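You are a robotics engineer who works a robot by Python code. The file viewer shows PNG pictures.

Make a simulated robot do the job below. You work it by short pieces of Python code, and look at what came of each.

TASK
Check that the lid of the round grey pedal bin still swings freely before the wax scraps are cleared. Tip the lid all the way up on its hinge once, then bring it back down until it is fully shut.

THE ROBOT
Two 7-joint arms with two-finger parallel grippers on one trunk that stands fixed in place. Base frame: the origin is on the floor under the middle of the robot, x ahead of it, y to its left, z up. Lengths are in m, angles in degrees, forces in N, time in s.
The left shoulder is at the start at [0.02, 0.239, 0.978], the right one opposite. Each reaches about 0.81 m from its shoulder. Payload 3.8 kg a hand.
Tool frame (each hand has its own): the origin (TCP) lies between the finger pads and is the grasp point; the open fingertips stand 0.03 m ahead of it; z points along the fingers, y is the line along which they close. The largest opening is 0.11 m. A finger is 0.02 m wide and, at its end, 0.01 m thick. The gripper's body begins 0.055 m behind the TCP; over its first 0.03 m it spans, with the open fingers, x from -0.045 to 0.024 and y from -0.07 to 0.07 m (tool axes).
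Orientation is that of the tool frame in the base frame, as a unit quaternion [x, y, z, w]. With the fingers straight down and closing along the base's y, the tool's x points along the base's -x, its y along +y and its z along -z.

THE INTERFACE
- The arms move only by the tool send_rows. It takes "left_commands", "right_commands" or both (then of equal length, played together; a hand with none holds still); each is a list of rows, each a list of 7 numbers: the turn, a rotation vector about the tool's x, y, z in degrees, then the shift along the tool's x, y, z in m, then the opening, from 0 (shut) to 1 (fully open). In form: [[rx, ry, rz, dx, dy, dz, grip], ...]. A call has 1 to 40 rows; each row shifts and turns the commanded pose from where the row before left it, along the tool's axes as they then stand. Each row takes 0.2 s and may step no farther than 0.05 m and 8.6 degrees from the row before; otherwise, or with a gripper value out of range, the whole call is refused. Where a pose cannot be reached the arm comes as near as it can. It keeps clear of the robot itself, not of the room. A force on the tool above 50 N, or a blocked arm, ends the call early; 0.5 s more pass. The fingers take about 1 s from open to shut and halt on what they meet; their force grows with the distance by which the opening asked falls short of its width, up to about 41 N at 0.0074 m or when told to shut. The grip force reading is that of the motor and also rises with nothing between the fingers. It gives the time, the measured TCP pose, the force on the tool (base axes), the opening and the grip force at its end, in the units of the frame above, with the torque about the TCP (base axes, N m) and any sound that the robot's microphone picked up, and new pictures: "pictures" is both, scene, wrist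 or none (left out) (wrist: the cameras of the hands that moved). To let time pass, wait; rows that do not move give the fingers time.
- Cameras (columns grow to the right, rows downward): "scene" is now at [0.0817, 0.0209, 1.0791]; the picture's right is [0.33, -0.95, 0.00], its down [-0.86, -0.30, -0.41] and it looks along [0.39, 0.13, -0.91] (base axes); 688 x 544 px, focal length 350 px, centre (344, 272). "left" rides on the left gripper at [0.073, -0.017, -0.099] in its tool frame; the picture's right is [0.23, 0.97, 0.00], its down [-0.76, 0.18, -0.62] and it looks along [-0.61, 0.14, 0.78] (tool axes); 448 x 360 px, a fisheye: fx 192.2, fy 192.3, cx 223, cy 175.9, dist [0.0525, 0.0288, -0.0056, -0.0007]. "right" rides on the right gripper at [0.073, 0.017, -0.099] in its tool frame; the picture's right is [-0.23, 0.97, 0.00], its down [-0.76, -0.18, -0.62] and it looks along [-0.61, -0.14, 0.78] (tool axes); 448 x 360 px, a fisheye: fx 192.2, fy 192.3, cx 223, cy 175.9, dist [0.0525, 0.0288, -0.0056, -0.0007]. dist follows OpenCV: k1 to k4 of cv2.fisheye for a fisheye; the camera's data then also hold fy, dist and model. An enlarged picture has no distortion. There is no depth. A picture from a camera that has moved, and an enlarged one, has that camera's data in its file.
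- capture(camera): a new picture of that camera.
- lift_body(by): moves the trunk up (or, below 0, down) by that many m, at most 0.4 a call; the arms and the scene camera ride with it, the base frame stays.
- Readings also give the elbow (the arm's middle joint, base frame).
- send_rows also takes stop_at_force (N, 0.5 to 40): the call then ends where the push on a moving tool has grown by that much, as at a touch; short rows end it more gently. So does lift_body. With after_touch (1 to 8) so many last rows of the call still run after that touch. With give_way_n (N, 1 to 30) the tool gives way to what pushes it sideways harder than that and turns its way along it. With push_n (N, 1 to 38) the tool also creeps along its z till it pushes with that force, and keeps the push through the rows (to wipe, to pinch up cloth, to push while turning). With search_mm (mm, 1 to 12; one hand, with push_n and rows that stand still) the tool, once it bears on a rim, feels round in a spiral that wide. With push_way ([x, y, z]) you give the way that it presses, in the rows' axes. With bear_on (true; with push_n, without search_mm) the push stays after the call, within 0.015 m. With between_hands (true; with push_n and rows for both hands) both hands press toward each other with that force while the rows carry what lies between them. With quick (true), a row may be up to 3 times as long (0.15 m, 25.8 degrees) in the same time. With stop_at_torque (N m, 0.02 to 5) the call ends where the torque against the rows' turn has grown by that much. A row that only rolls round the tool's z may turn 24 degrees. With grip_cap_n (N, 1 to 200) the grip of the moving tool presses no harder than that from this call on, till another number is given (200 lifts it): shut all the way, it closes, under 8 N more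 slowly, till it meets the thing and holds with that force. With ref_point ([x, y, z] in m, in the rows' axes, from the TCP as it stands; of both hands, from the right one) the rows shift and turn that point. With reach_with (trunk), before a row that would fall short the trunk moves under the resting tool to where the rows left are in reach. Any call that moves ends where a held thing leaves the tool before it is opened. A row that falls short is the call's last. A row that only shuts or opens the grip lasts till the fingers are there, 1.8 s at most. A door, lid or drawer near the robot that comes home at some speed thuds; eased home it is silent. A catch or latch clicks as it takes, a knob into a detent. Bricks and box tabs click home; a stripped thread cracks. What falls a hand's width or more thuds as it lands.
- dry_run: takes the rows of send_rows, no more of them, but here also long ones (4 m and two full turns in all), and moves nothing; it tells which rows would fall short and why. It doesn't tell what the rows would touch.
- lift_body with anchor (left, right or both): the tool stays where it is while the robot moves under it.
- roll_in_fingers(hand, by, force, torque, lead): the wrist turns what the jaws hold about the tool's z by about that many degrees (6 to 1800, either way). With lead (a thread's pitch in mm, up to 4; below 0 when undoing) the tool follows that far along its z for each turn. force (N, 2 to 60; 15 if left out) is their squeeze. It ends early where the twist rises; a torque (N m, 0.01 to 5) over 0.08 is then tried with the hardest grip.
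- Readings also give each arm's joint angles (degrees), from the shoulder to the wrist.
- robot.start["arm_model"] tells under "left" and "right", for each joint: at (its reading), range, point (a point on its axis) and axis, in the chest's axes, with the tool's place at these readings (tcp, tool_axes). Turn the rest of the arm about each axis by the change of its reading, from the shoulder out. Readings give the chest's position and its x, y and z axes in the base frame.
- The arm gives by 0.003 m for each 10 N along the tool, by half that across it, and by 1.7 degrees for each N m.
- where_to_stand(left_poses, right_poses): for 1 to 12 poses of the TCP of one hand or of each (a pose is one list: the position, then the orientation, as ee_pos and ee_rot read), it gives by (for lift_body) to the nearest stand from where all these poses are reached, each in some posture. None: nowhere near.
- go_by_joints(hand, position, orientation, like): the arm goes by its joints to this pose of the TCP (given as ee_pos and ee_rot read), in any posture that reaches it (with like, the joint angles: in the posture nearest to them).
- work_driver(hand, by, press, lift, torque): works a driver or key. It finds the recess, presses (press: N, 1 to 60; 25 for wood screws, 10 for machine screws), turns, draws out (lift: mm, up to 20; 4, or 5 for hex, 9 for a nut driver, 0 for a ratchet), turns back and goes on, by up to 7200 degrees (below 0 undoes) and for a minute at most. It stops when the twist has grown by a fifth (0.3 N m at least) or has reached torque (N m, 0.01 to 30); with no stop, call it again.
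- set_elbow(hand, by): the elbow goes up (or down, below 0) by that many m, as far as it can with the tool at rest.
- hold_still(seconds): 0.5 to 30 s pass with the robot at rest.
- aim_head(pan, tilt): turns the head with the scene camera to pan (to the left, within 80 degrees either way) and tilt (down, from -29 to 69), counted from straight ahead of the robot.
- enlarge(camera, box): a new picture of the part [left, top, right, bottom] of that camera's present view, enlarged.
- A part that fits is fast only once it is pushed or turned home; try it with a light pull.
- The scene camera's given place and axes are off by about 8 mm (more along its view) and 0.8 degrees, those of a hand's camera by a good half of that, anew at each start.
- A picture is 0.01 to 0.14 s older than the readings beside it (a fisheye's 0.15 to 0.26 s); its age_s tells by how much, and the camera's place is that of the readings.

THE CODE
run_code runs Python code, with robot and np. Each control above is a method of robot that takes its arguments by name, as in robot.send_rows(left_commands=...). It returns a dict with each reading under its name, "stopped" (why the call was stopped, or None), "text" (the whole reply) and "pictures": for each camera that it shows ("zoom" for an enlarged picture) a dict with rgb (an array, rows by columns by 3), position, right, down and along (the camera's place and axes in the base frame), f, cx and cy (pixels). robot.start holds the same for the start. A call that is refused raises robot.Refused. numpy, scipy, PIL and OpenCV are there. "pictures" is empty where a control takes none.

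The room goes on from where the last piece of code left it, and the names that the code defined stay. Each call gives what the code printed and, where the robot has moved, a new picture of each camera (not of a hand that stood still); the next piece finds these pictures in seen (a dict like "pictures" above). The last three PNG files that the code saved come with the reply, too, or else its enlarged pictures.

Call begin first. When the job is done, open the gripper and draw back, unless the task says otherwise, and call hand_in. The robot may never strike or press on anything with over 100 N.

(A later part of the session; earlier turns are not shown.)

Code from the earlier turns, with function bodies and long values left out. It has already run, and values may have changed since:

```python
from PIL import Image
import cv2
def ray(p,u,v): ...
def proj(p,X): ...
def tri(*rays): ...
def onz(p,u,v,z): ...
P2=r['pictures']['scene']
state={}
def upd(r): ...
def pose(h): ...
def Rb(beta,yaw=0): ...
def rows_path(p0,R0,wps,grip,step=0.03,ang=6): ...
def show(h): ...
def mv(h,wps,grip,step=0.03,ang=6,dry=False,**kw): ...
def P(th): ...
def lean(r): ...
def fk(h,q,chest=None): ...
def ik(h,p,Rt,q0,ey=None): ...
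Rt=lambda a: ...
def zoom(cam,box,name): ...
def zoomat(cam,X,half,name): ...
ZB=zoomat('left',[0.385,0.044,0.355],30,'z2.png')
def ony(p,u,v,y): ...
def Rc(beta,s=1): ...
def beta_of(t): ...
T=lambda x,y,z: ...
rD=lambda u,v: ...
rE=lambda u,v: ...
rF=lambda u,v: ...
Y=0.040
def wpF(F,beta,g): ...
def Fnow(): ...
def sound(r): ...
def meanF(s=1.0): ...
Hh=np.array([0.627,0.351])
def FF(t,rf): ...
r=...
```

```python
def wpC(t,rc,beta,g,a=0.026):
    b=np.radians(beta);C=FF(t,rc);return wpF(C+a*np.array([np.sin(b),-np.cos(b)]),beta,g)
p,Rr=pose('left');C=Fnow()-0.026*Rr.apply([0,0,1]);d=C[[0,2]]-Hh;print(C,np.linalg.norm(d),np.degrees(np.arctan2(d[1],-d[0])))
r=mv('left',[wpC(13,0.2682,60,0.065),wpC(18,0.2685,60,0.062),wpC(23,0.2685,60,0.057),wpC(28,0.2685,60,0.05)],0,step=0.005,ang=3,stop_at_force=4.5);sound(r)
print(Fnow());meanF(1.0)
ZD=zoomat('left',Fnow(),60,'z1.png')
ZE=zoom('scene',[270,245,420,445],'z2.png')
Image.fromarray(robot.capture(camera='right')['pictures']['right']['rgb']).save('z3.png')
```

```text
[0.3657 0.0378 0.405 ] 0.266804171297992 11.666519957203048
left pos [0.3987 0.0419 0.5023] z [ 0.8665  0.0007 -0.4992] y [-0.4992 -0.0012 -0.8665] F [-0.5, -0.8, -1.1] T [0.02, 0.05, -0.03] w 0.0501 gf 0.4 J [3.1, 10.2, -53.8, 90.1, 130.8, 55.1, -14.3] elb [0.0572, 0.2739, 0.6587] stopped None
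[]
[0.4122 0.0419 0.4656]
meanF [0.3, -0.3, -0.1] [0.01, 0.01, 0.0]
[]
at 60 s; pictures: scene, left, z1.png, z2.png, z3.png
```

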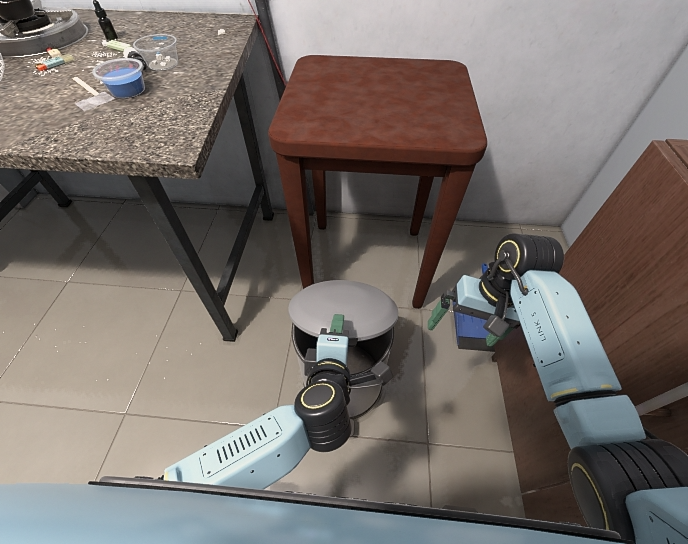

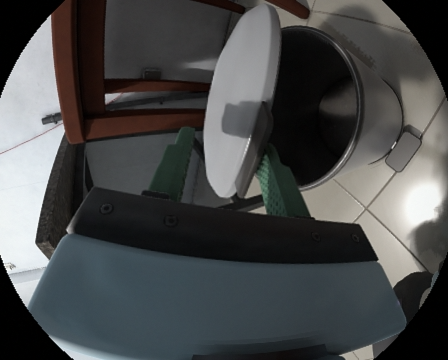

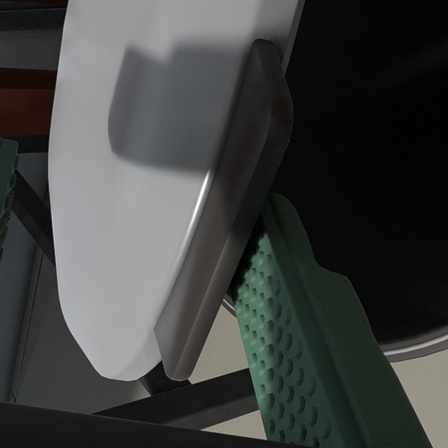

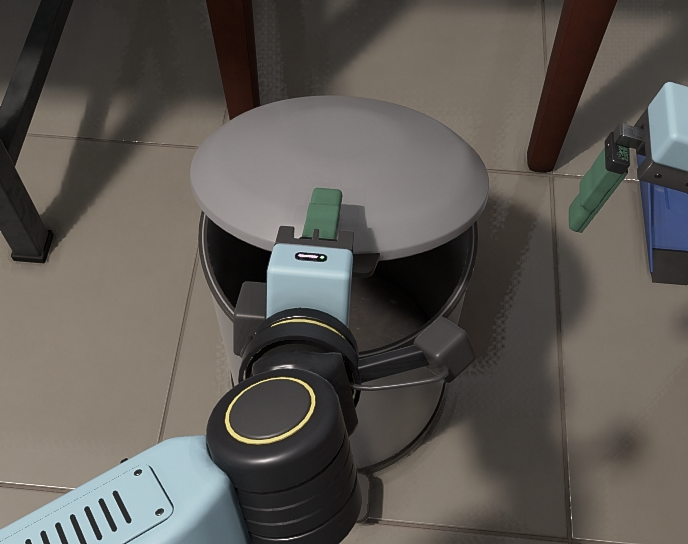

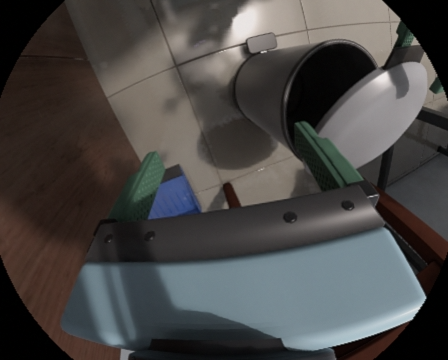

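```python
def rDz(Z,u,v):
    k=Z['f']/790;return ray(Z,u-18*k,v+12*k)
def atY(rr,y): o,d=rr;return o+d*(y-o[1])/d[1]
a=atY(rDz(ZD,254,42),0.001);b=atY(rDz(ZD,156,333),0.077)
for X in (a,b):
    d=X[[0,2]]-Hh;print(X,np.linalg.norm(d),np.degrees(np.arctan2(d[1],-d[0])))
print('start root radius',np.linalg.norm(np.array([0.384,0.3565])-Hh))
X,e=tri(ray(ZE,379+17*ZE['f']/2115,256+25*ZE['f']/2115),rDz(ZD,254,42));d=X[[0,2]]-Hh;print(X,e,np.linalg.norm(d))
X,e=tri(ray(ZE,376+17*ZE['f']/2115,275+25*ZE['f']/2115),rDz(ZD,272,100));d=X[[0,2]]-Hh;print('tip',X,e,np.linalg.norm(d))
print(np.linalg.norm(Fnow()[[0,2]]-Hh))
```

```text
[0.4178 0.001  0.4707] 0.24105543822173786 29.785749904963065
[0.4152 0.077  0.4725] 0.2442023705167131 29.84575347562315
start root radius 0.24306223482886025
[0.4146 0.0011 0.4728] [0.001213547734644212, 0.0012135477346441007] 0.24483729850771052
tip [0.3941 0.0027 0.4846] [0.000936137168543331, 0.0009361371685432732] 0.26847701740281216
0.2435181293537587
at 60 s; pictures: none, as the robot has not moved
```

```python
def bet(t): return float(np.interp(t,[0,29,52,110],[60,60,38,38]))
wps=[wpF(FF(t,rf),bet(t),g) for t,rf,g in [(32,0.2425,0.048),(37,0.241,0.046),(42,0.2395,0.044),(47,0.2385,0.042),(52,0.238,0.04),(56,0.238,0.04)]]
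r=mv('left',wps,0,step=0.005,ang=3,stop_at_force=4);sound(r)
print(Fnow());meanF(1.0)
ZD=zoomat('left',Fnow(),60,'z1.png')
ZE=zoom('scene',[270,235,420,445],'z2.png')
Image.fromarray(robot.capture(camera='right')['pictures']['right']['rgb']).save('z3.png')
```

```text
left pos [0.4903 0.0386 0.5836] z [ 0.6163 -0.0036 -0.7875] y [-0.7875  0.0062 -0.6163] F [-0.5, 0.8, -0.4] T [0.0, 0.03, -0.02] w 0.0404 gf 0.2 J [13.7, -6.9, -29.2, 91.8, 162.1, 73.7, -60.4] elb [0.121, 0.1858, 0.675] stopped None
[]
[0.4929 0.0386 0.5475]
meanF [-1.4, 1.1, -0.2] [-0.01, 0.04, 0.02]
[]
at 67 s; pictures: scene, left, z1.png, z2.png, z3.png
```

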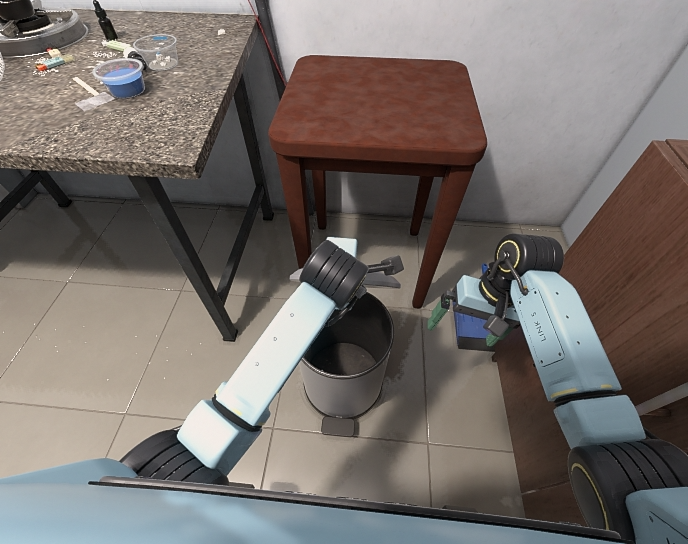

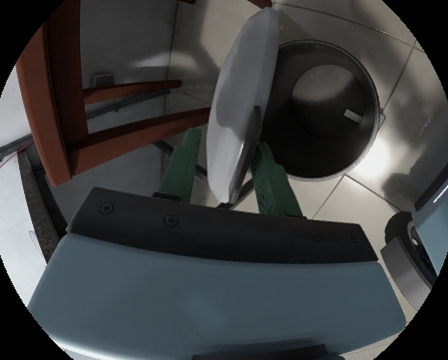

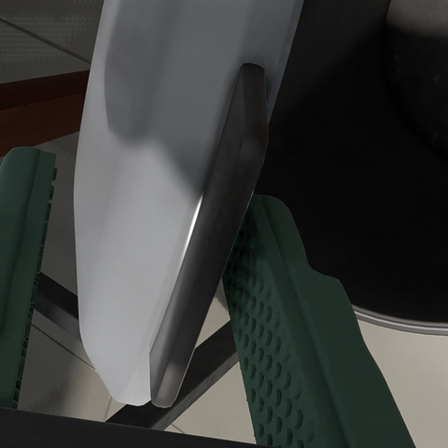

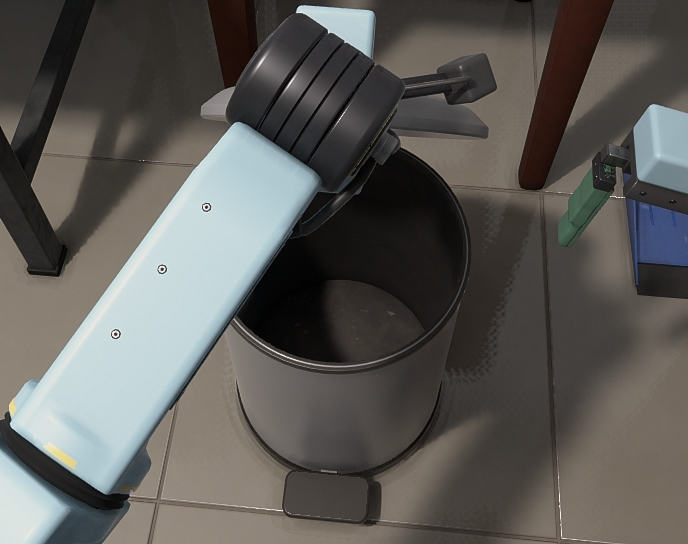

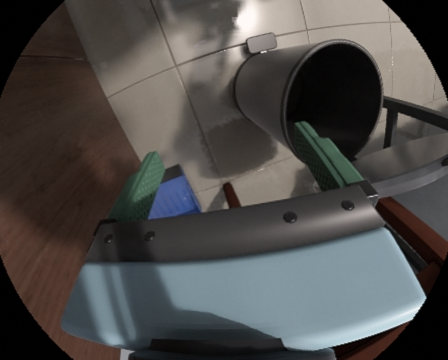

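```python
wps=[wpF(FF(t,0.238),38,0.036) for t in range(60,105,4)]
rows=rows_path(*pose('left'),wps,0,0.02,5);print(len(rows),robot.dry_run(left_commands=rows)['text'])
BOX=[305,385,375,440]
def binimg(): return robot.enlarge(camera='scene',box=BOX)['pictures']['zoom']
B0=binimg()
def binshift():
    B=binimg();a=cv2.cvtColor(B0['rgb'],cv2.COLOR_RGB2GRAY).astype(np.float32);b=cv2.cvtColor(B['rgb'],cv2.COLOR_RGB2GRAY).astype(np.float32)
    hp=lambda x:cv2.GaussianBlur(x,(0,0),1.5)-cv2.GaussianBlur(x,(0,0),6)
    t=hp(a)[230:520,150:530];m=cv2.matchTemplate(hp(b),t,cv2.TM_CCOEFF_NORMED);_,s,_,l=cv2.minMaxLoc(m)
    return (l[0]-150,l[1]-230),round(s,2)
def stepto(t,g=0.036,rf=0.238,sf=2.5,beta=38):
    rows=rows_path(*pose('left'),[wpF(FF(t,rf),beta,g)],0,0.003,2)
    r=upd(robot.send_rows(left_commands=rows,stop_at_force=sf));st=r['stopped'];sound(r)
    r=upd(robot.hold_still(seconds=0.8));d=Fnow()[[0,2]]-Hh
    sh=binshift()
    print(t,'ang',round(np.degrees(np.arctan2(d[1],-d[0])),1),'r',round(np.linalg.norm(d),4),'F',r['left_contact_force'],'gf',r['left_gripper_force'],'shift',sh,'J5',r['left_joint angles'][4],'elb',r['left_elbow'],st)
    return st or max(map(abs,sh[0]))>3
for t in (60,64,68,72,76):
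    if stepto(t): break
ZD=zoomat('left',Fnow(),60,'z1.png')
Image.fromarray(B0['rgb']).save('z2.png')
Image.fromarray(robot.capture(camera='right')['pictures']['right']['rgb']).save('z3.png')
```

```text
12 every row is in reach
[]
60 ang 60.4 r 0.2391 F [-0.8, -0.3, 0.4] gf 0.2 shift ((0, 0), 1.0) J5 162.7 elb [0.1305, 0.1846, 0.6823] None
[]
64 ang 63.8 r 0.2372 F [-0.6, 0.4, 0.7] gf 0.3 shift ((0, 0), 0.99) J5 163.6 elb [0.1442, 0.1811, 0.6847] None
[]
68 ang 68.1 r 0.239 F [-1.4, -0.4, -0.6] gf 0.1 shift ((0, 0), 0.98) J5 164.3 elb [0.1593, 0.1772, 0.6924] None
[]
72 ang 71.9 r 0.237 F [-0.9, 1.0, 0.3] gf 0.0 shift ((0, 0), 0.99) J5 164.0 elb [0.1701, 0.1653, 0.6989] None
[]
76 ang 76.3 r 0.2389 F [-0.2, -0.8, -0.3] gf 0.2 shift ((0, 0), 0.98) J5 164.3 elb [0.1837, 0.1627, 0.7084] None
at 79 s; pictures: scene, left, z1.png, z2.png, z3.png
```

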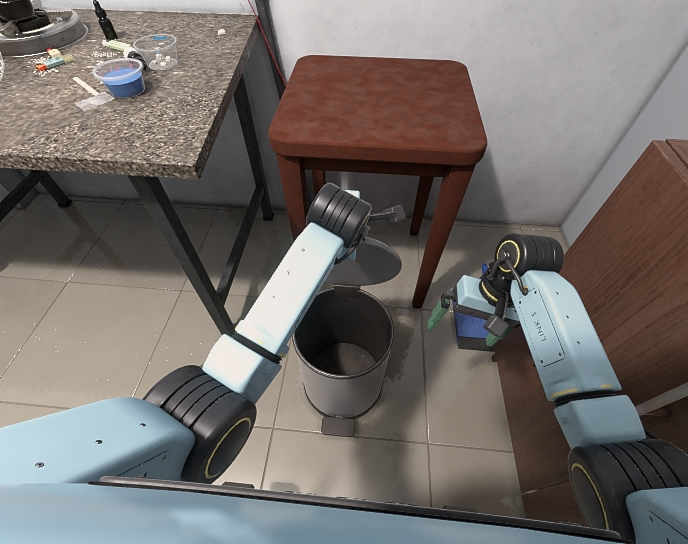

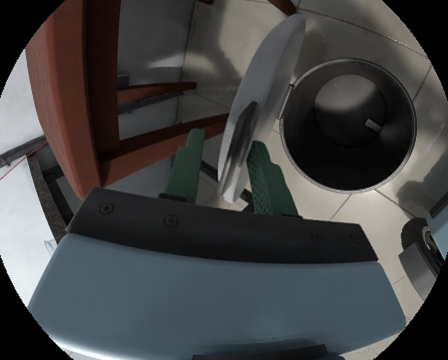

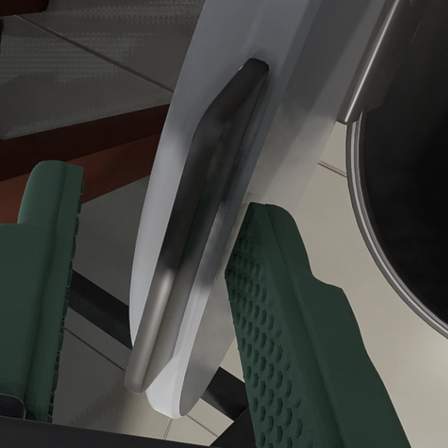

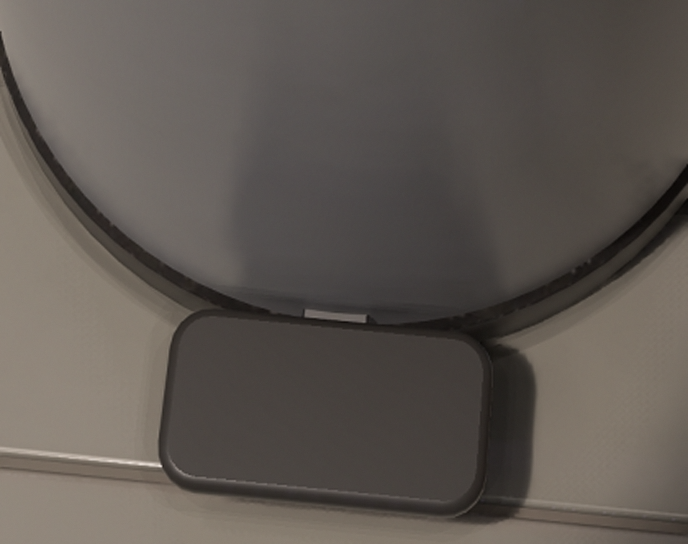

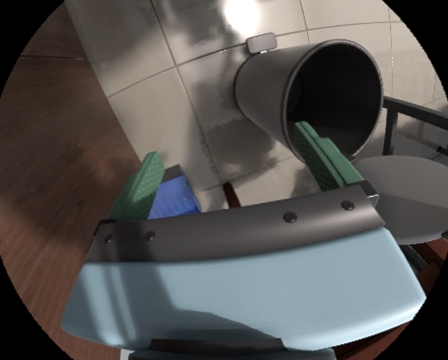

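```python
for t in (79,82,85,88,91):
    if stepto(t,g=0.034): break
ZD=zoomat('left',Fnow(),60,'z1.png')
ZE=zoom('scene',[270,205,420,445],'z2.png')
Image.fromarray(robot.capture(camera='right')['pictures']['right']['rgb']).save('z3.png')
```

```text
[]
79 ang 78.7 r 0.2392 F [-0.8, -0.3, -0.3] gf 0.0 shift ((0, 0), 0.99) J5 163.8 elb [0.1901, 0.1597, 0.7136] None
[]
82 ang 82.3 r 0.2383 F [0.0, -0.3, 0.2] gf 0.1 shift ((0, 0), 0.98) J5 164.3 elb [0.1976, 0.1528, 0.7237] None
[]
85 ang 85.0 r 0.2366 F [0.6, -0.1, 0.4] gf 0.0 shift ((0, 0), 0.98) J5 164.5 elb [0.2084, 0.1554, 0.7293] None
[]
88 ang 88.0 r 0.2376 F [1.1, 0.2, -0.3] gf 0.1 shift ((0, 0), 0.98) J5 164.5 elb [0.2192, 0.1544, 0.7389] None
[]
91 ang 91.0 r 0.2384 F [-0.9, -0.1, -0.4] gf 0.1 shift ((0, -1), 0.99) J5 163.7 elb [0.2301, 0.1444, 0.7504] None
at 90 s; pictures: scene, left, z1.png, z2.png, z3.png
```

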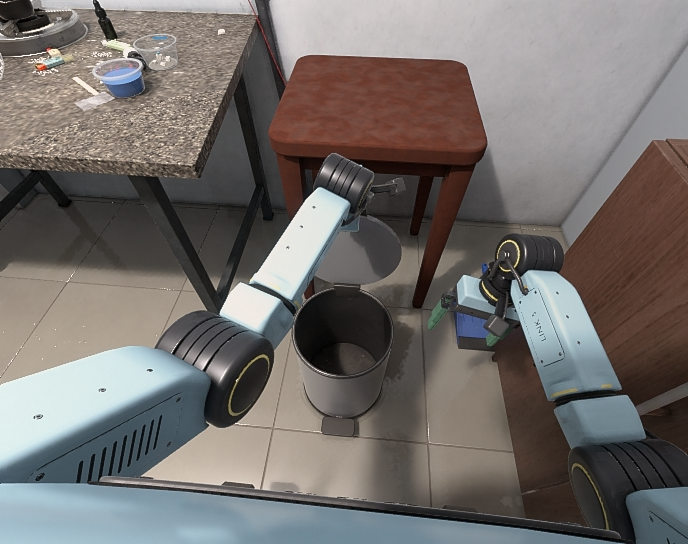

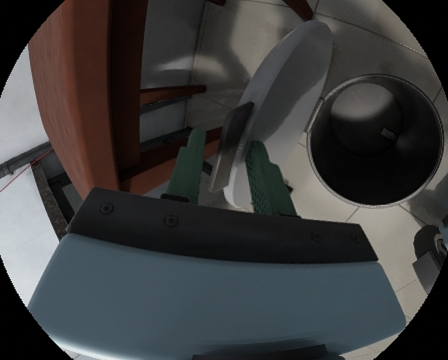

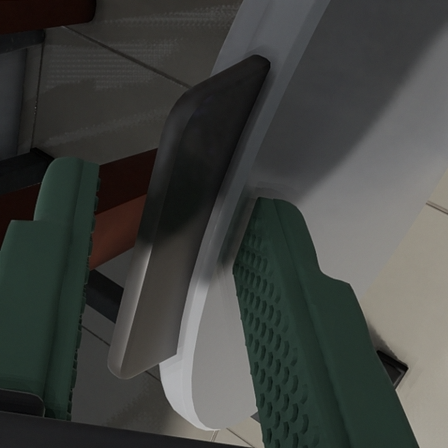

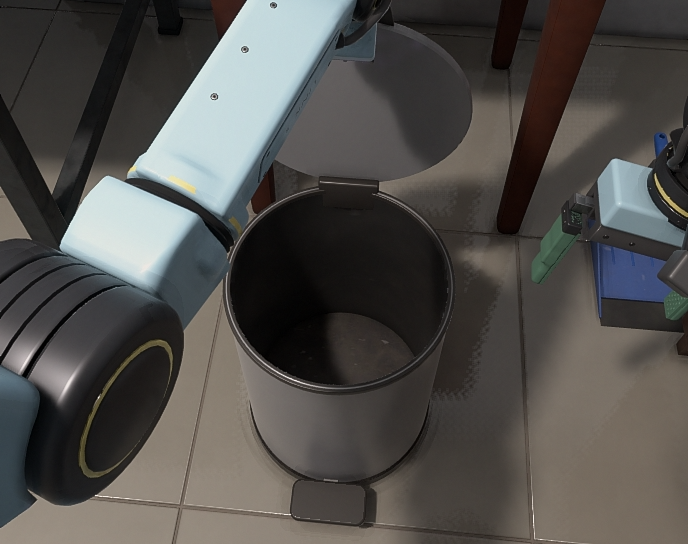

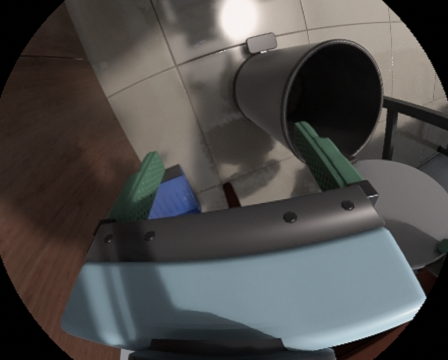

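```python
for t in (93,95,97,99,101):
    if stepto(t,g=0.036): break
ZD=zoomat('left',Fnow(),60,'z1.png')
ZE=zoom('scene',[270,205,420,445],'z2.png')
Image.fromarray(robot.capture(camera='right')['pictures']['right']['rgb']).save('z3.png')
```

```text
[]
93 ang 92.8 r 0.2393 F [-0.1, 0.9, 0.6] gf 0.1 shift ((0, -1), 0.99) J5 164.6 elb [0.2386, 0.1501, 0.7582] None
[]
95 ang 94.3 r 0.2379 F [-0.7, -0.3, 0.8] gf 0.1 shift ((0, -1), 0.99) J5 164.6 elb [0.2439, 0.1479, 0.7631] stopped in row 4 (left hand): the force on the tool changed by as much as was asked; the commanded pose now lies on the row's line, as far along as the tool got
at 94 s; pictures: scene, left, z1.png, z2.png, z3.png
```

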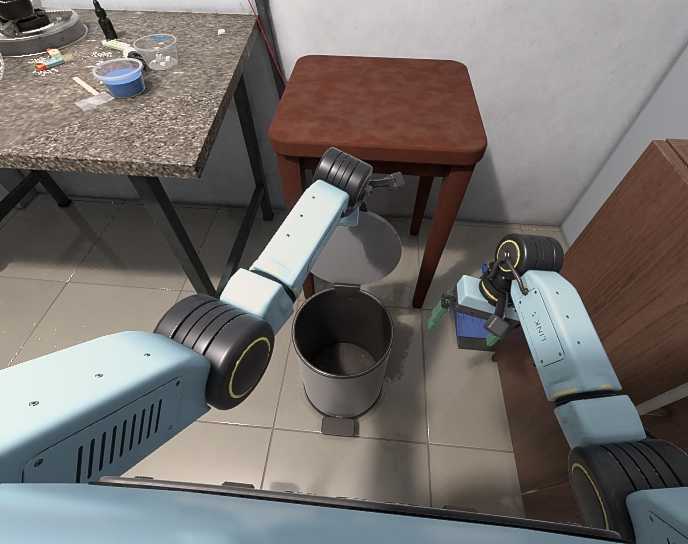

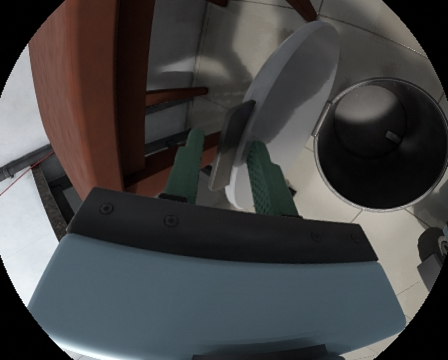

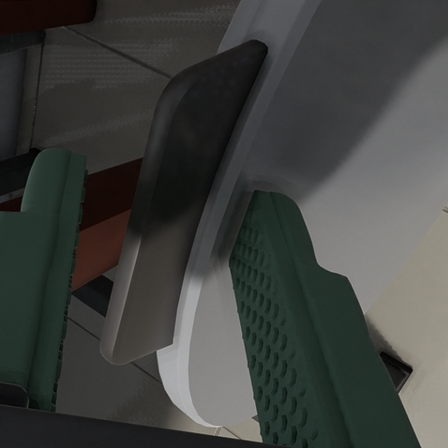

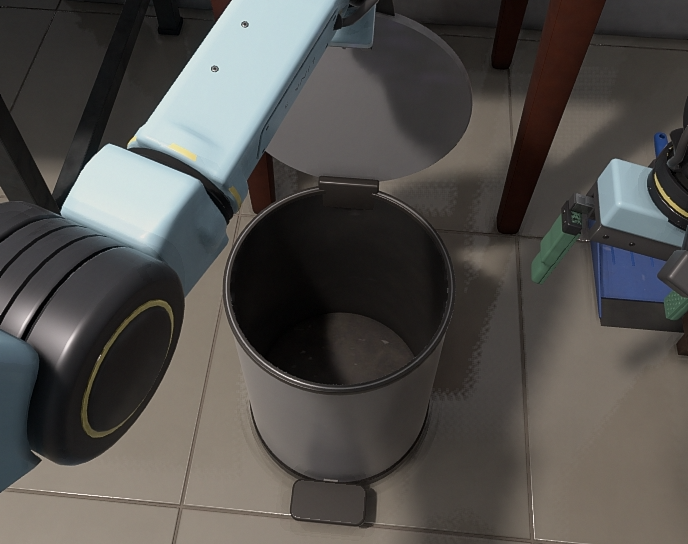

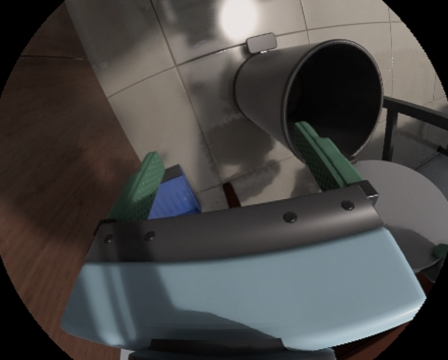

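```python
for t in (95,95.7,96.4):
    st=stepto(t,g=0.036,sf=4.5)
    f=meanF(1.5)
    if f[0]<-2 or max(map(abs,binshift()[0]))>4: break
ZD=zoomat('left',Fnow(),60,'z1.png')
ZE=zoom('scene',[270,205,420,445],'z2.png')
```

```text
[]
95 ang 94.2 r 0.2383 F [-2.1, -0.5, 0.3] gf 1.4 shift ((0, -1), 0.98) J5 164.1 elb [0.2471, 0.146, 0.7626] stopped in row 2 (left hand): the force on the tool changed by as much as was asked; the commanded pose now lies on the row's line, as far along as the tool got
meanF [-2.6, 0.2, 0.2] [-0.02, 0.09, -0.02]
[]
at 97 s; pictures: scene, z1.png, z2.png
```

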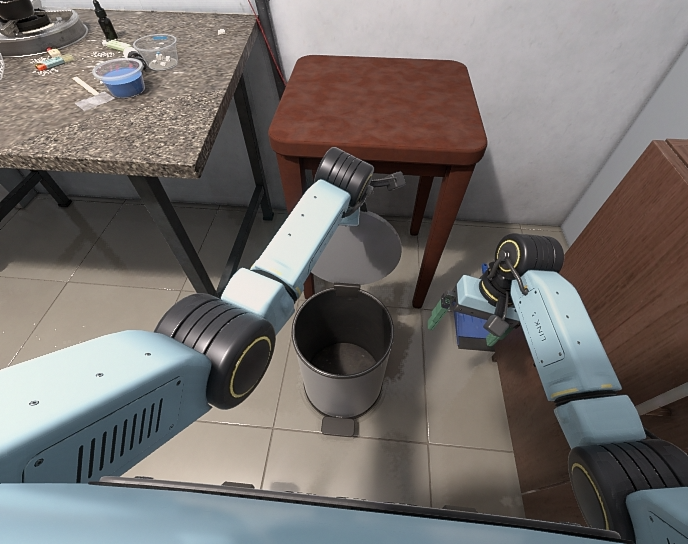

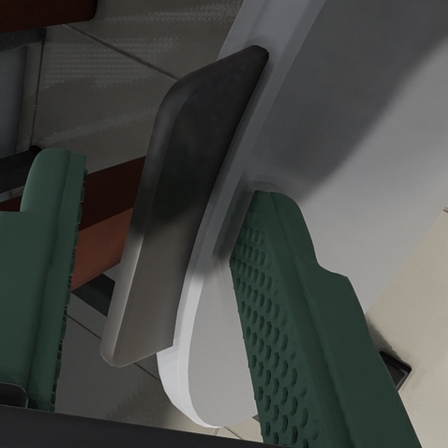

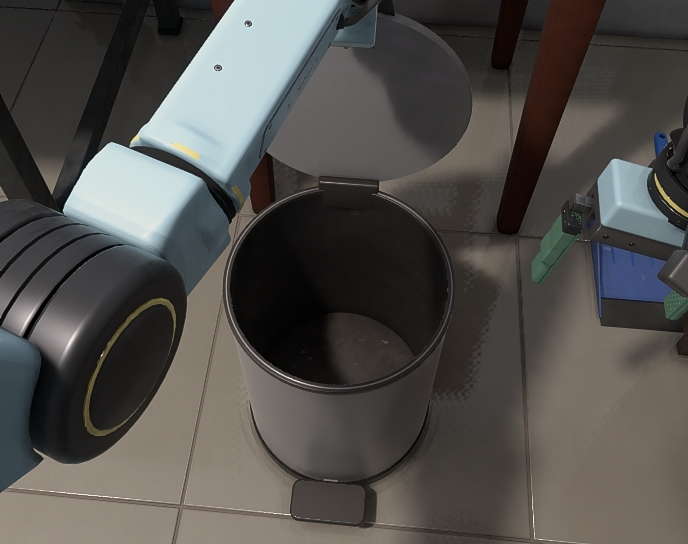

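```python
r=mv('left',[wpF(FF(t,0.238),38,0.034) for t in (92,88,84,80,76,72,68)],0,step=0.005,ang=3,stop_at_force=4);sound(r)
print(Fnow(),binshift());meanF(1.0)
ZD=zoomat('left',Fnow(),60,'z1.png')
Image.fromarray(robot.capture(camera='right')['pictures']['right']['rgb']).save('z3.png')
```

```text
left pos [0.5334 0.0413 0.6049] z [ 0.6177  0.0053 -0.7864] y [-0.7864  0.0018 -0.6177] F [-0.3, 0.0, -0.3] T [-0.03, -0.01, 0.0] w 0.0339 gf 0.1 J [18.6, -14.4, -19.8, 85.3, 159.2, 72.1, -68.7] elb [0.1467, 0.1485, 0.6901] stopped None
[]
[0.5386 0.0415 0.5708] ((0, -1), 0.99)
meanF [-0.2, 0.5, 0.3] [0.0, 0.0, 0.01]
[]
at 104 s; pictures: scene, left, z1.png, z3.png
```

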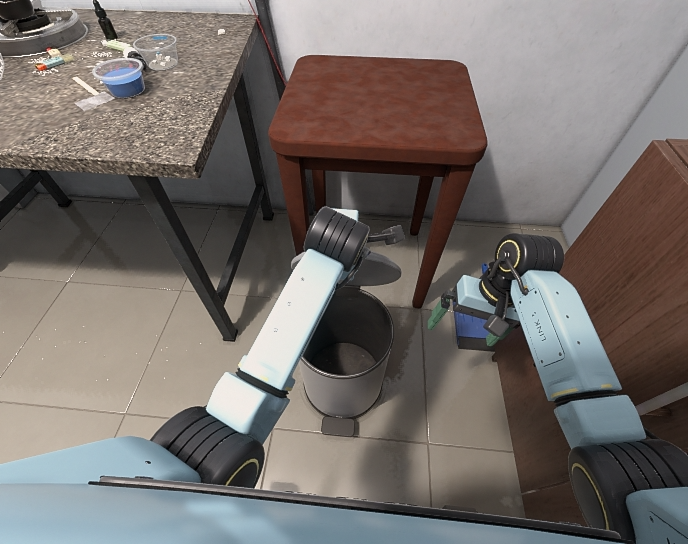

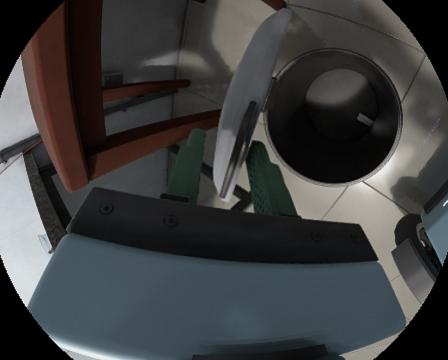

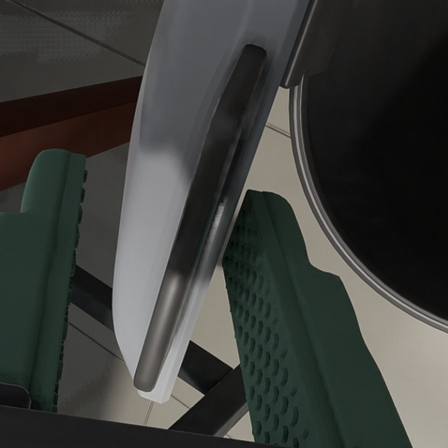

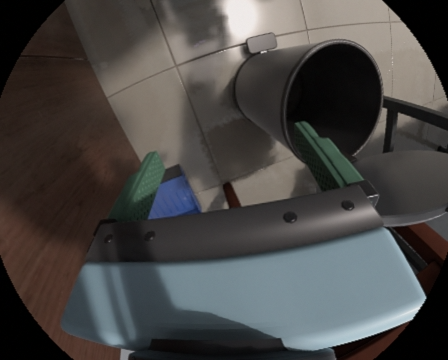

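```python
wps=[wpF(FF(t,rf),bet(t),g) for t,rf,g in [(62,0.238,0.037),(56,0.238,0.04),(52,0.2385,0.041),(47,0.2395,0.043),(42,0.2405,0.045),(37,0.242,0.047),(32,0.243,0.05),(29,0.2435,0.052)]]
rows=rows_path(*pose('left'),wps,0,0.006,3);print(len(rows));t=robot.dry_run(left_commands=rows)['text'];print(t)
if 'every row' in t:
    r=mv('left',wps,0,step=0.006,ang=3,stop_at_force=4);sound(r);lean(r)
    print(Fnow(),binshift());meanF(1.0)
    ZD=zoomat('left',Fnow(),60,'z1.png')
    Image.fromarray(robot.capture(camera='right')['pictures']['right']['rgb']).save('z3.png')
```

```text
30
every row is in reach
left pos [0.4004 0.0384 0.5075] z [ 0.8653 -0.0007 -0.5013] y [-0.5013  0.0012 -0.8653] F [-1.1, -0.3, -0.1] T [0.01, 0.07, -0.01] w 0.0521 gf 0.7 J [-12.0, -8.0, -28.0, 90.9, 123.7, 35.4, -37.4] elb [-0.0195, 0.181, 0.6617] stopped None
[]
[]
[0.4133 0.0384 0.4699] ((1, 0), 0.08)
meanF [-1.6, 1.0, -0.8] [0.01, 0.03, 0.03]
[]
at 112 s; pictures: scene, left, z1.png, z3.png
```

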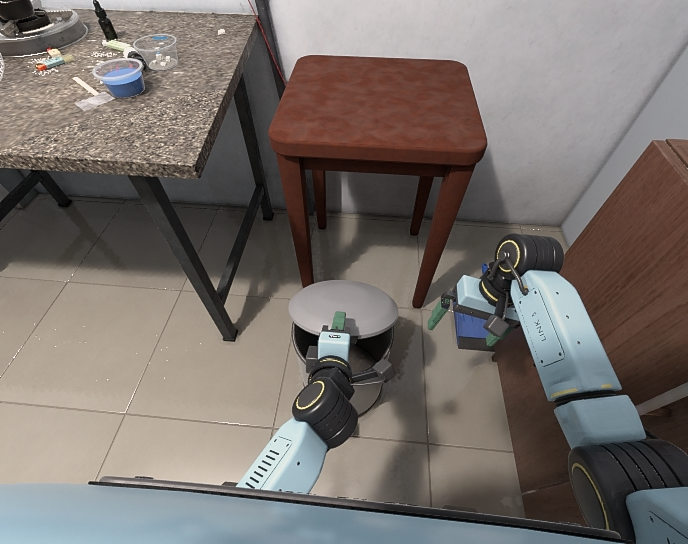

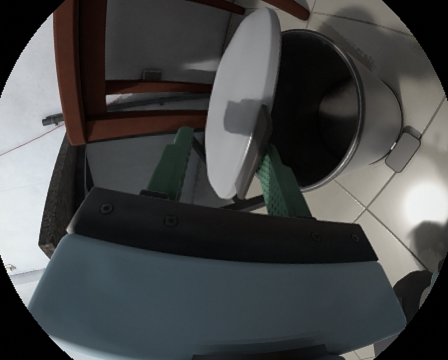

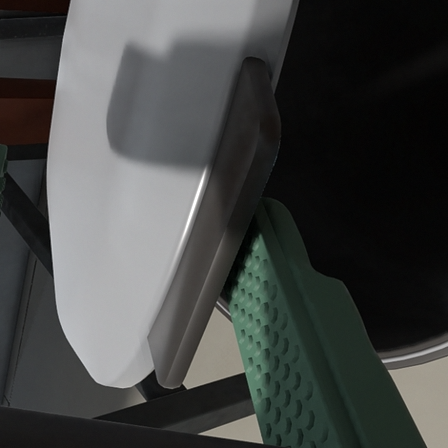

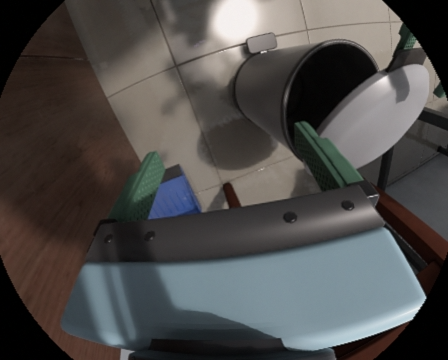

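```python
wps=[wpF(FF(t,rf),60,g) for t,rf,g in [(24,0.2445,0.057),(19,0.246,0.062),(14,0.2475,0.065),(10,0.249,0.065)]]+[wpF((0.378,0.378),60,0.065)]
rows=rows_path(*pose('left'),wps+[wpF((0.373,0.337),60,0.065),wpF((0.32,0.335),60,0.065)],0,0.01,3);print(len(rows));t=robot.dry_run(left_commands=rows)['text'];print(t)
if 'every row' in t:
    r=mv('left',wps,0,step=0.005,ang=3,stop_at_force=4);sound(r);lean(r)
    print(Fnow());meanF(1.0)
    ZD=zoomat('left',Fnow(),55,'z1.png')
    ZF=zoomat('right',[0.38,0.044,0.385],35,'z3.png')
```

```text
22
every row is in reach
left pos [0.3689 0.0396 0.4198] z [ 0.87   -0.0049 -0.4931] y [-0.4931 -0.0028 -0.87  ] F [-1.3, 0.1, -1.0] T [0.02, -0.01, 0.01] w 0.0653 gf 1.1 J [-11.1, -7.9, -27.2, 71.7, 94.6, 28.1, -3.2] elb [-0.0143, 0.1803, 0.6599] stopped None
[]
[]
[0.3789 0.0394 0.3766]
meanF [-0.8, -0.1, -0.8] [-0.01, 0.05, -0.02]
[]
at 118 s; pictures: scene, left, z1.png, z3.png
```

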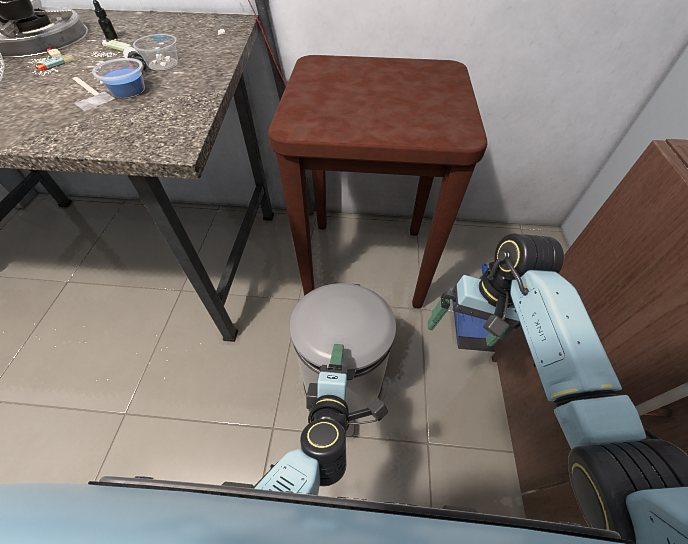

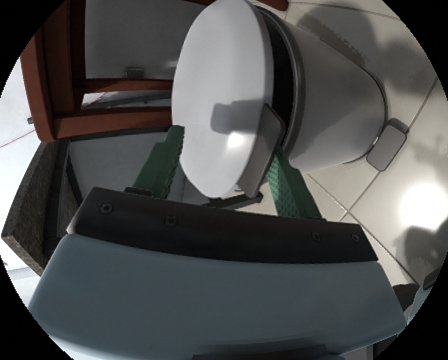

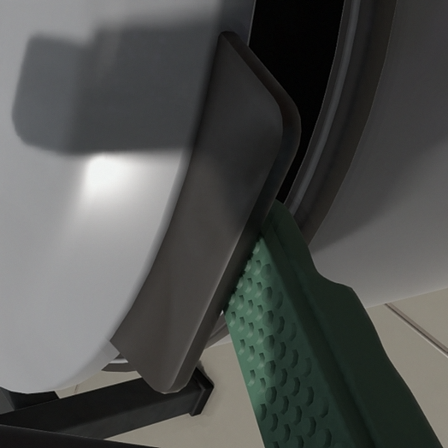

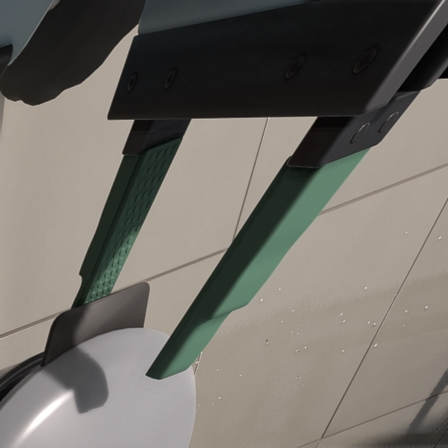

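```python
r=mv('left',[wpF((0.3745,0.36),60,0.065),wpF((0.3725,0.348),60,0.065),wpF((0.371,0.337),60,0.065)],0,step=0.002,ang=3,stop_at_force=4);sound(r);lean(r)
print(Fnow());meanF(1.0)
ZD=zoomat('left',[0.37,0.04,0.355],55,'z1.png')
ZF=zoomat('right',[0.37,0.044,0.36],35,'z3.png')
```

```text
left pos [0.3607 0.0398 0.3818] z [ 0.8662 -0.0047 -0.4996] y [-0.4997 -0.006  -0.8662] F [0.1, 0.1, -0.5] T [-0.01, 0.0, -0.02] w 0.0652 gf 0.1 J [-6.4, -6.7, -31.3, 59.6, 85.2, 31.0, 13.5] elb [0.0088, 0.1866, 0.6604] stopped None
[]
[]
[0.3704 0.0395 0.3386]
meanF [0.2, -1.1, 0.0] [0.01, -0.01, 0.0]
[]
at 124 s; pictures: scene, left, z1.png, z3.png
```

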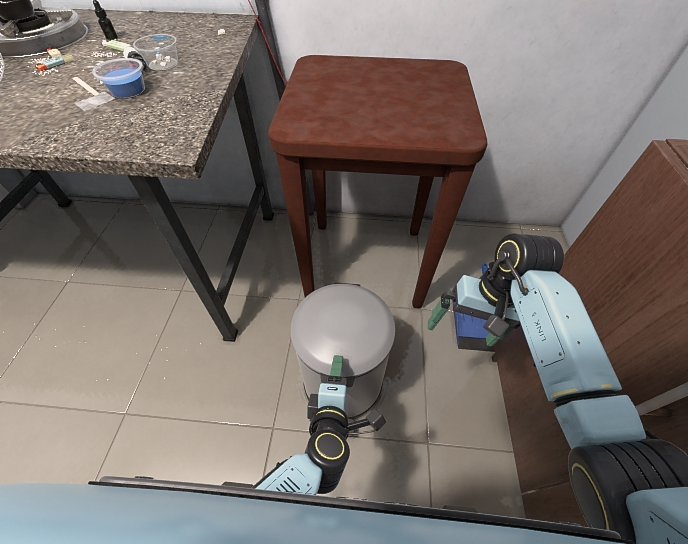

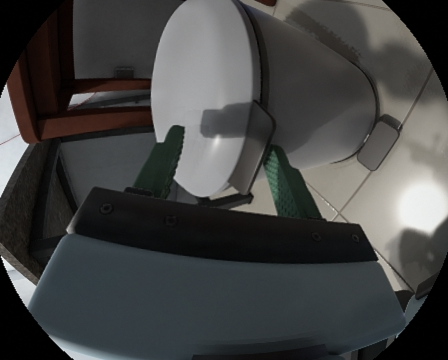

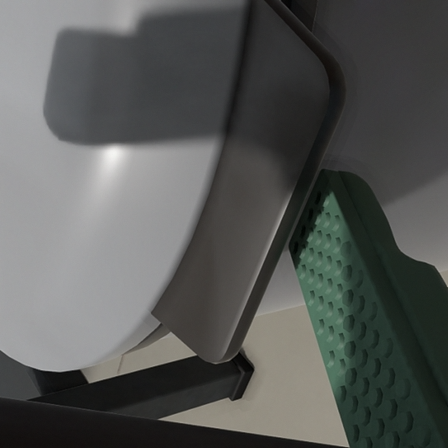

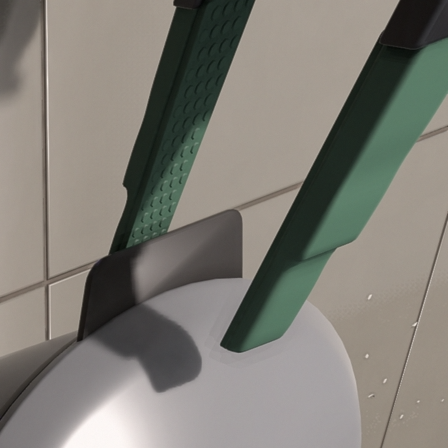

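```python
r=mv('left',[wpF((0.325,0.336),60,0.065)],0,step=0.005,ang=3,stop_at_force=4);sound(r);lean(r)
wps=[((0.305,0.06,0.42),Rc(50,-1),0.6),((0.305,0.13,0.44),Rb(45,-15),0.8),((0.32,0.19,0.42),Rb(48,-55),1),((0.36,0.20,0.39),Rb(50,-78),1)]
rows=rows_path(*pose('left'),wps,1,0.02,6);print(len(rows),robot.dry_run(left_commands=rows)['text'])
print(Fnow())
```

```text
left pos [0.3159 0.0392 0.3793] z [ 0.8649  0.0014 -0.5019] y [-0.5019 -0.0025 -0.8649] F [1.6, 0.1, -1.7] T [-0.01, 0.02, 0.02] w 0.0652 gf 0.1 J [-12.5, -5.4, -33.2, 63.9, 82.3, 33.6, 15.4] elb [-0.0248, 0.1898, 0.6602] stopped None
[]
[]
31 every row is in reach
[0.3255 0.0392 0.336 ]
at 126 s; pictures: scene, left
```

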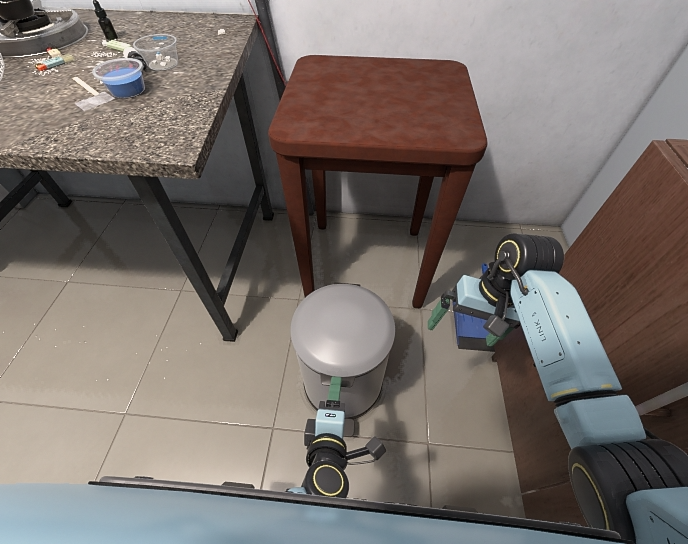

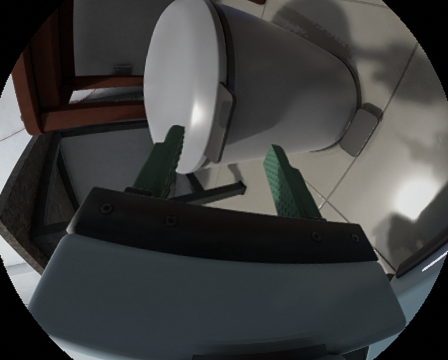

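```python
r=mv('left',wps[:2],1,step=0.015,ang=5);sound(r);lean(r)
if not r['stopped']:
    r=mv('left',wps[2:],1,step=0.015,ang=5);sound(r);lean(r)
ZB2=zoomat('left',[0.385,0.044,0.355],30,'z2.png')
Image.fromarray(np.hstack([ZB['rgb'],ZB2['rgb']])).save('z2.png')
print('before',ony(ZB,246,205,.081))
print(proj(ZB2,ony(ZB,246,205,.081)),binshift())
```

```text
left pos [0.3033 0.1298 0.4393] z [ 0.6859 -0.1781 -0.7056] y [0.2572 0.9663 0.0061] F [0.6, -0.5, 0.2] T [-0.02, 0.0, 0.02] w 0.0885 gf 0.2 J [-1.1, 33.5, -60.4, 101.3, 151.3, 45.8, -110.8] elb [0.0299, 0.3927, 0.6984] stopped None
[]
[]
left pos [0.3607 0.2005 0.3912] z [ 0.1596 -0.7459 -0.6466] y [0.9781 0.2083 0.0012] F [0.1, 0.4, -0.1] T [0.0, 0.0, -0.02] w 0.11 gf 0.1 J [25.9, 38.1, -73.6, 59.4, 135.3, -36.0, -114.9] elb [0.1439, 0.4152, 0.7369] stopped None
[]
[]
before [0.377  0.081  0.3547]
[[244.8635 199.9611]] ((0, 0), 0.98)
at 135 s; pictures: scene, left, z2.png
```

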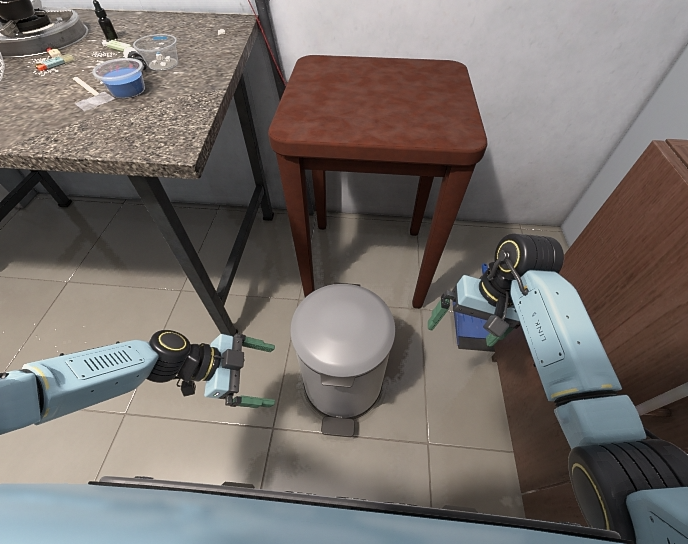

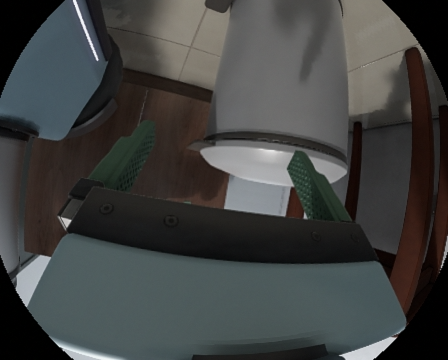

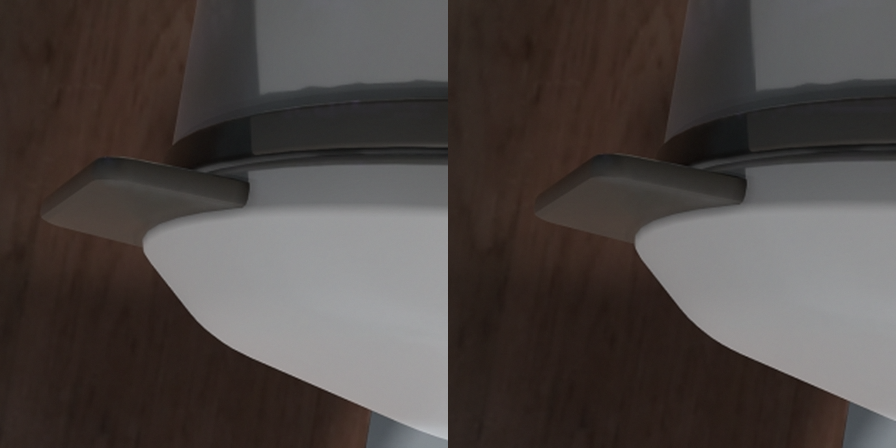

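```python
r=mv('left',[((0.34,0.26,0.45),Rb(30,-45)),((0.34,0.27,0.50),Rb(5,-10))],1,step=0.015,ang=5);sound(r);lean(r)
r=upd(robot.aim_head(pan=-40,tilt=45));Image.fromarray(np.hstack([P2['rgb'],r['pictures']['scene']['rgb']])).save('a.png')
r=upd(robot.aim_head(pan=0,tilt=50));print(r['text'])
```

```text
left pos [0.3409 0.2692 0.4992] z [ 0.0826 -0.0193 -0.9964] y [ 0.1757  0.9844 -0.0045] F [0.0, -0.4, -0.2] T [0.03, 0.0, 0.02] w 0.11 gf 0.1 J [10.7, 43.9, -40.6, 105.9, 37.7, -80.0, 30.3] elb [0.0878, 0.4495, 0.7397] stopped None
[]
[]
time: 142.6
left_ee_pos: [0.3408, 0.2693, 0.499]
left_ee_rot: [0.089, 0.995, -0.006, 0.042]
left_contact_force: [0.0, 0.7, -0.4]
left_wrist_torque: [0.05, 0.05, 0.02]
left_width: 0.11
left_gripper_force: 0.0
left_joint angles: [10.7, 44.0, -40.7, 105.9, 37.7, -80.0, 30.2]
left_elbow: [0.0878, 0.4495, 0.7397]
right_ee_pos: [0.4399, -0.2004, 0.5159]
right_ee_rot: [0.04, 0.993, 0.105, -0.048]
right_contact_force: [-0.8, -0.3, 0.5]
right_wrist_torque: [-0.01, 0.0, -0.01]
right_width: 0.1099
right_gripper_force: 0.1
right_joint angles: [21.0, 9.4, -12.0, 78.5, -153.7, 100.0, -163.6]
right_elbow: [0.159, -0.2865, 0.6886]
trunk travel left (down, up): [-0.074, 0.496]
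chest position: [0.0, -0.0004, 0.978]
chest axes: [[1.0, 0.0, 0.0], [0.0, 1.0, 0.0], [0.0, 0.0, 1.0]]
head pan, tilt: [0.1, 49.9]
stops so far: 1
at 143 s; pictures: scene, left, a.png
```

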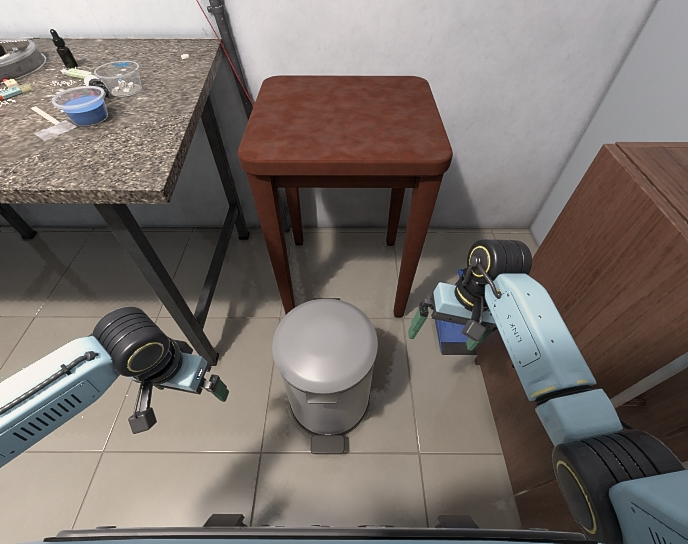

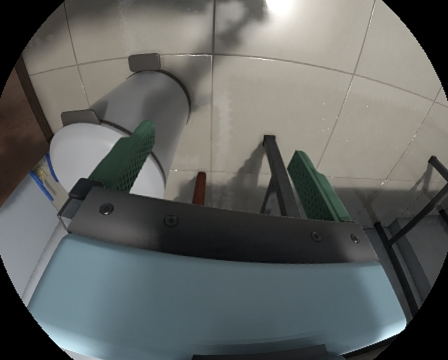

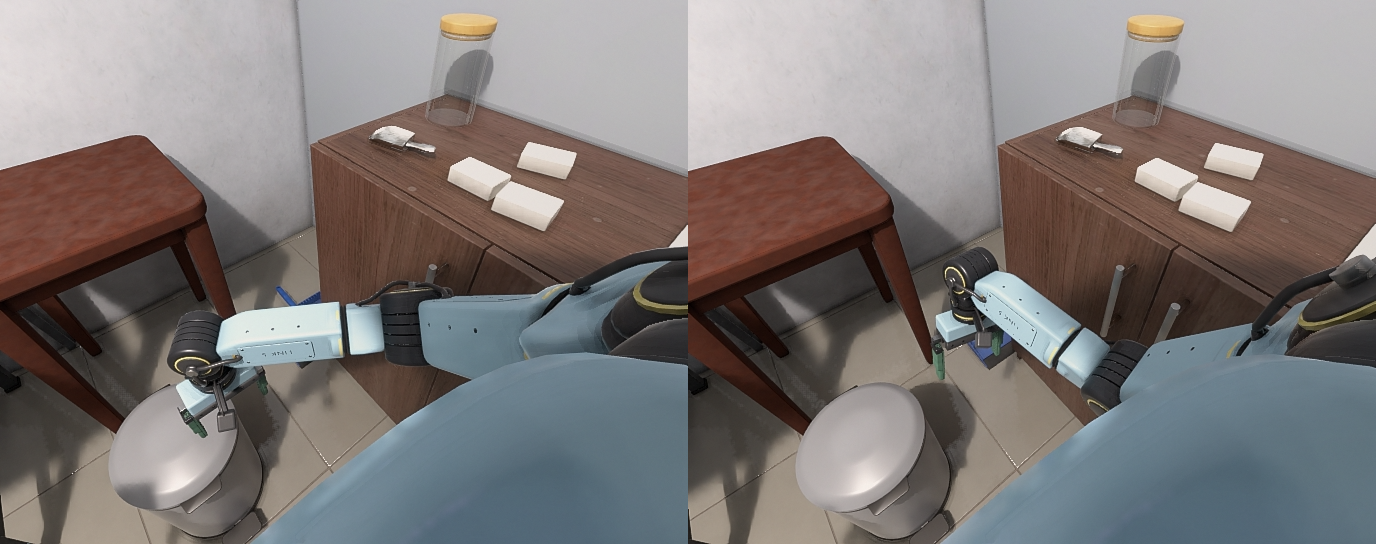

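Request:
hand_in()

```text
Handed in.
```

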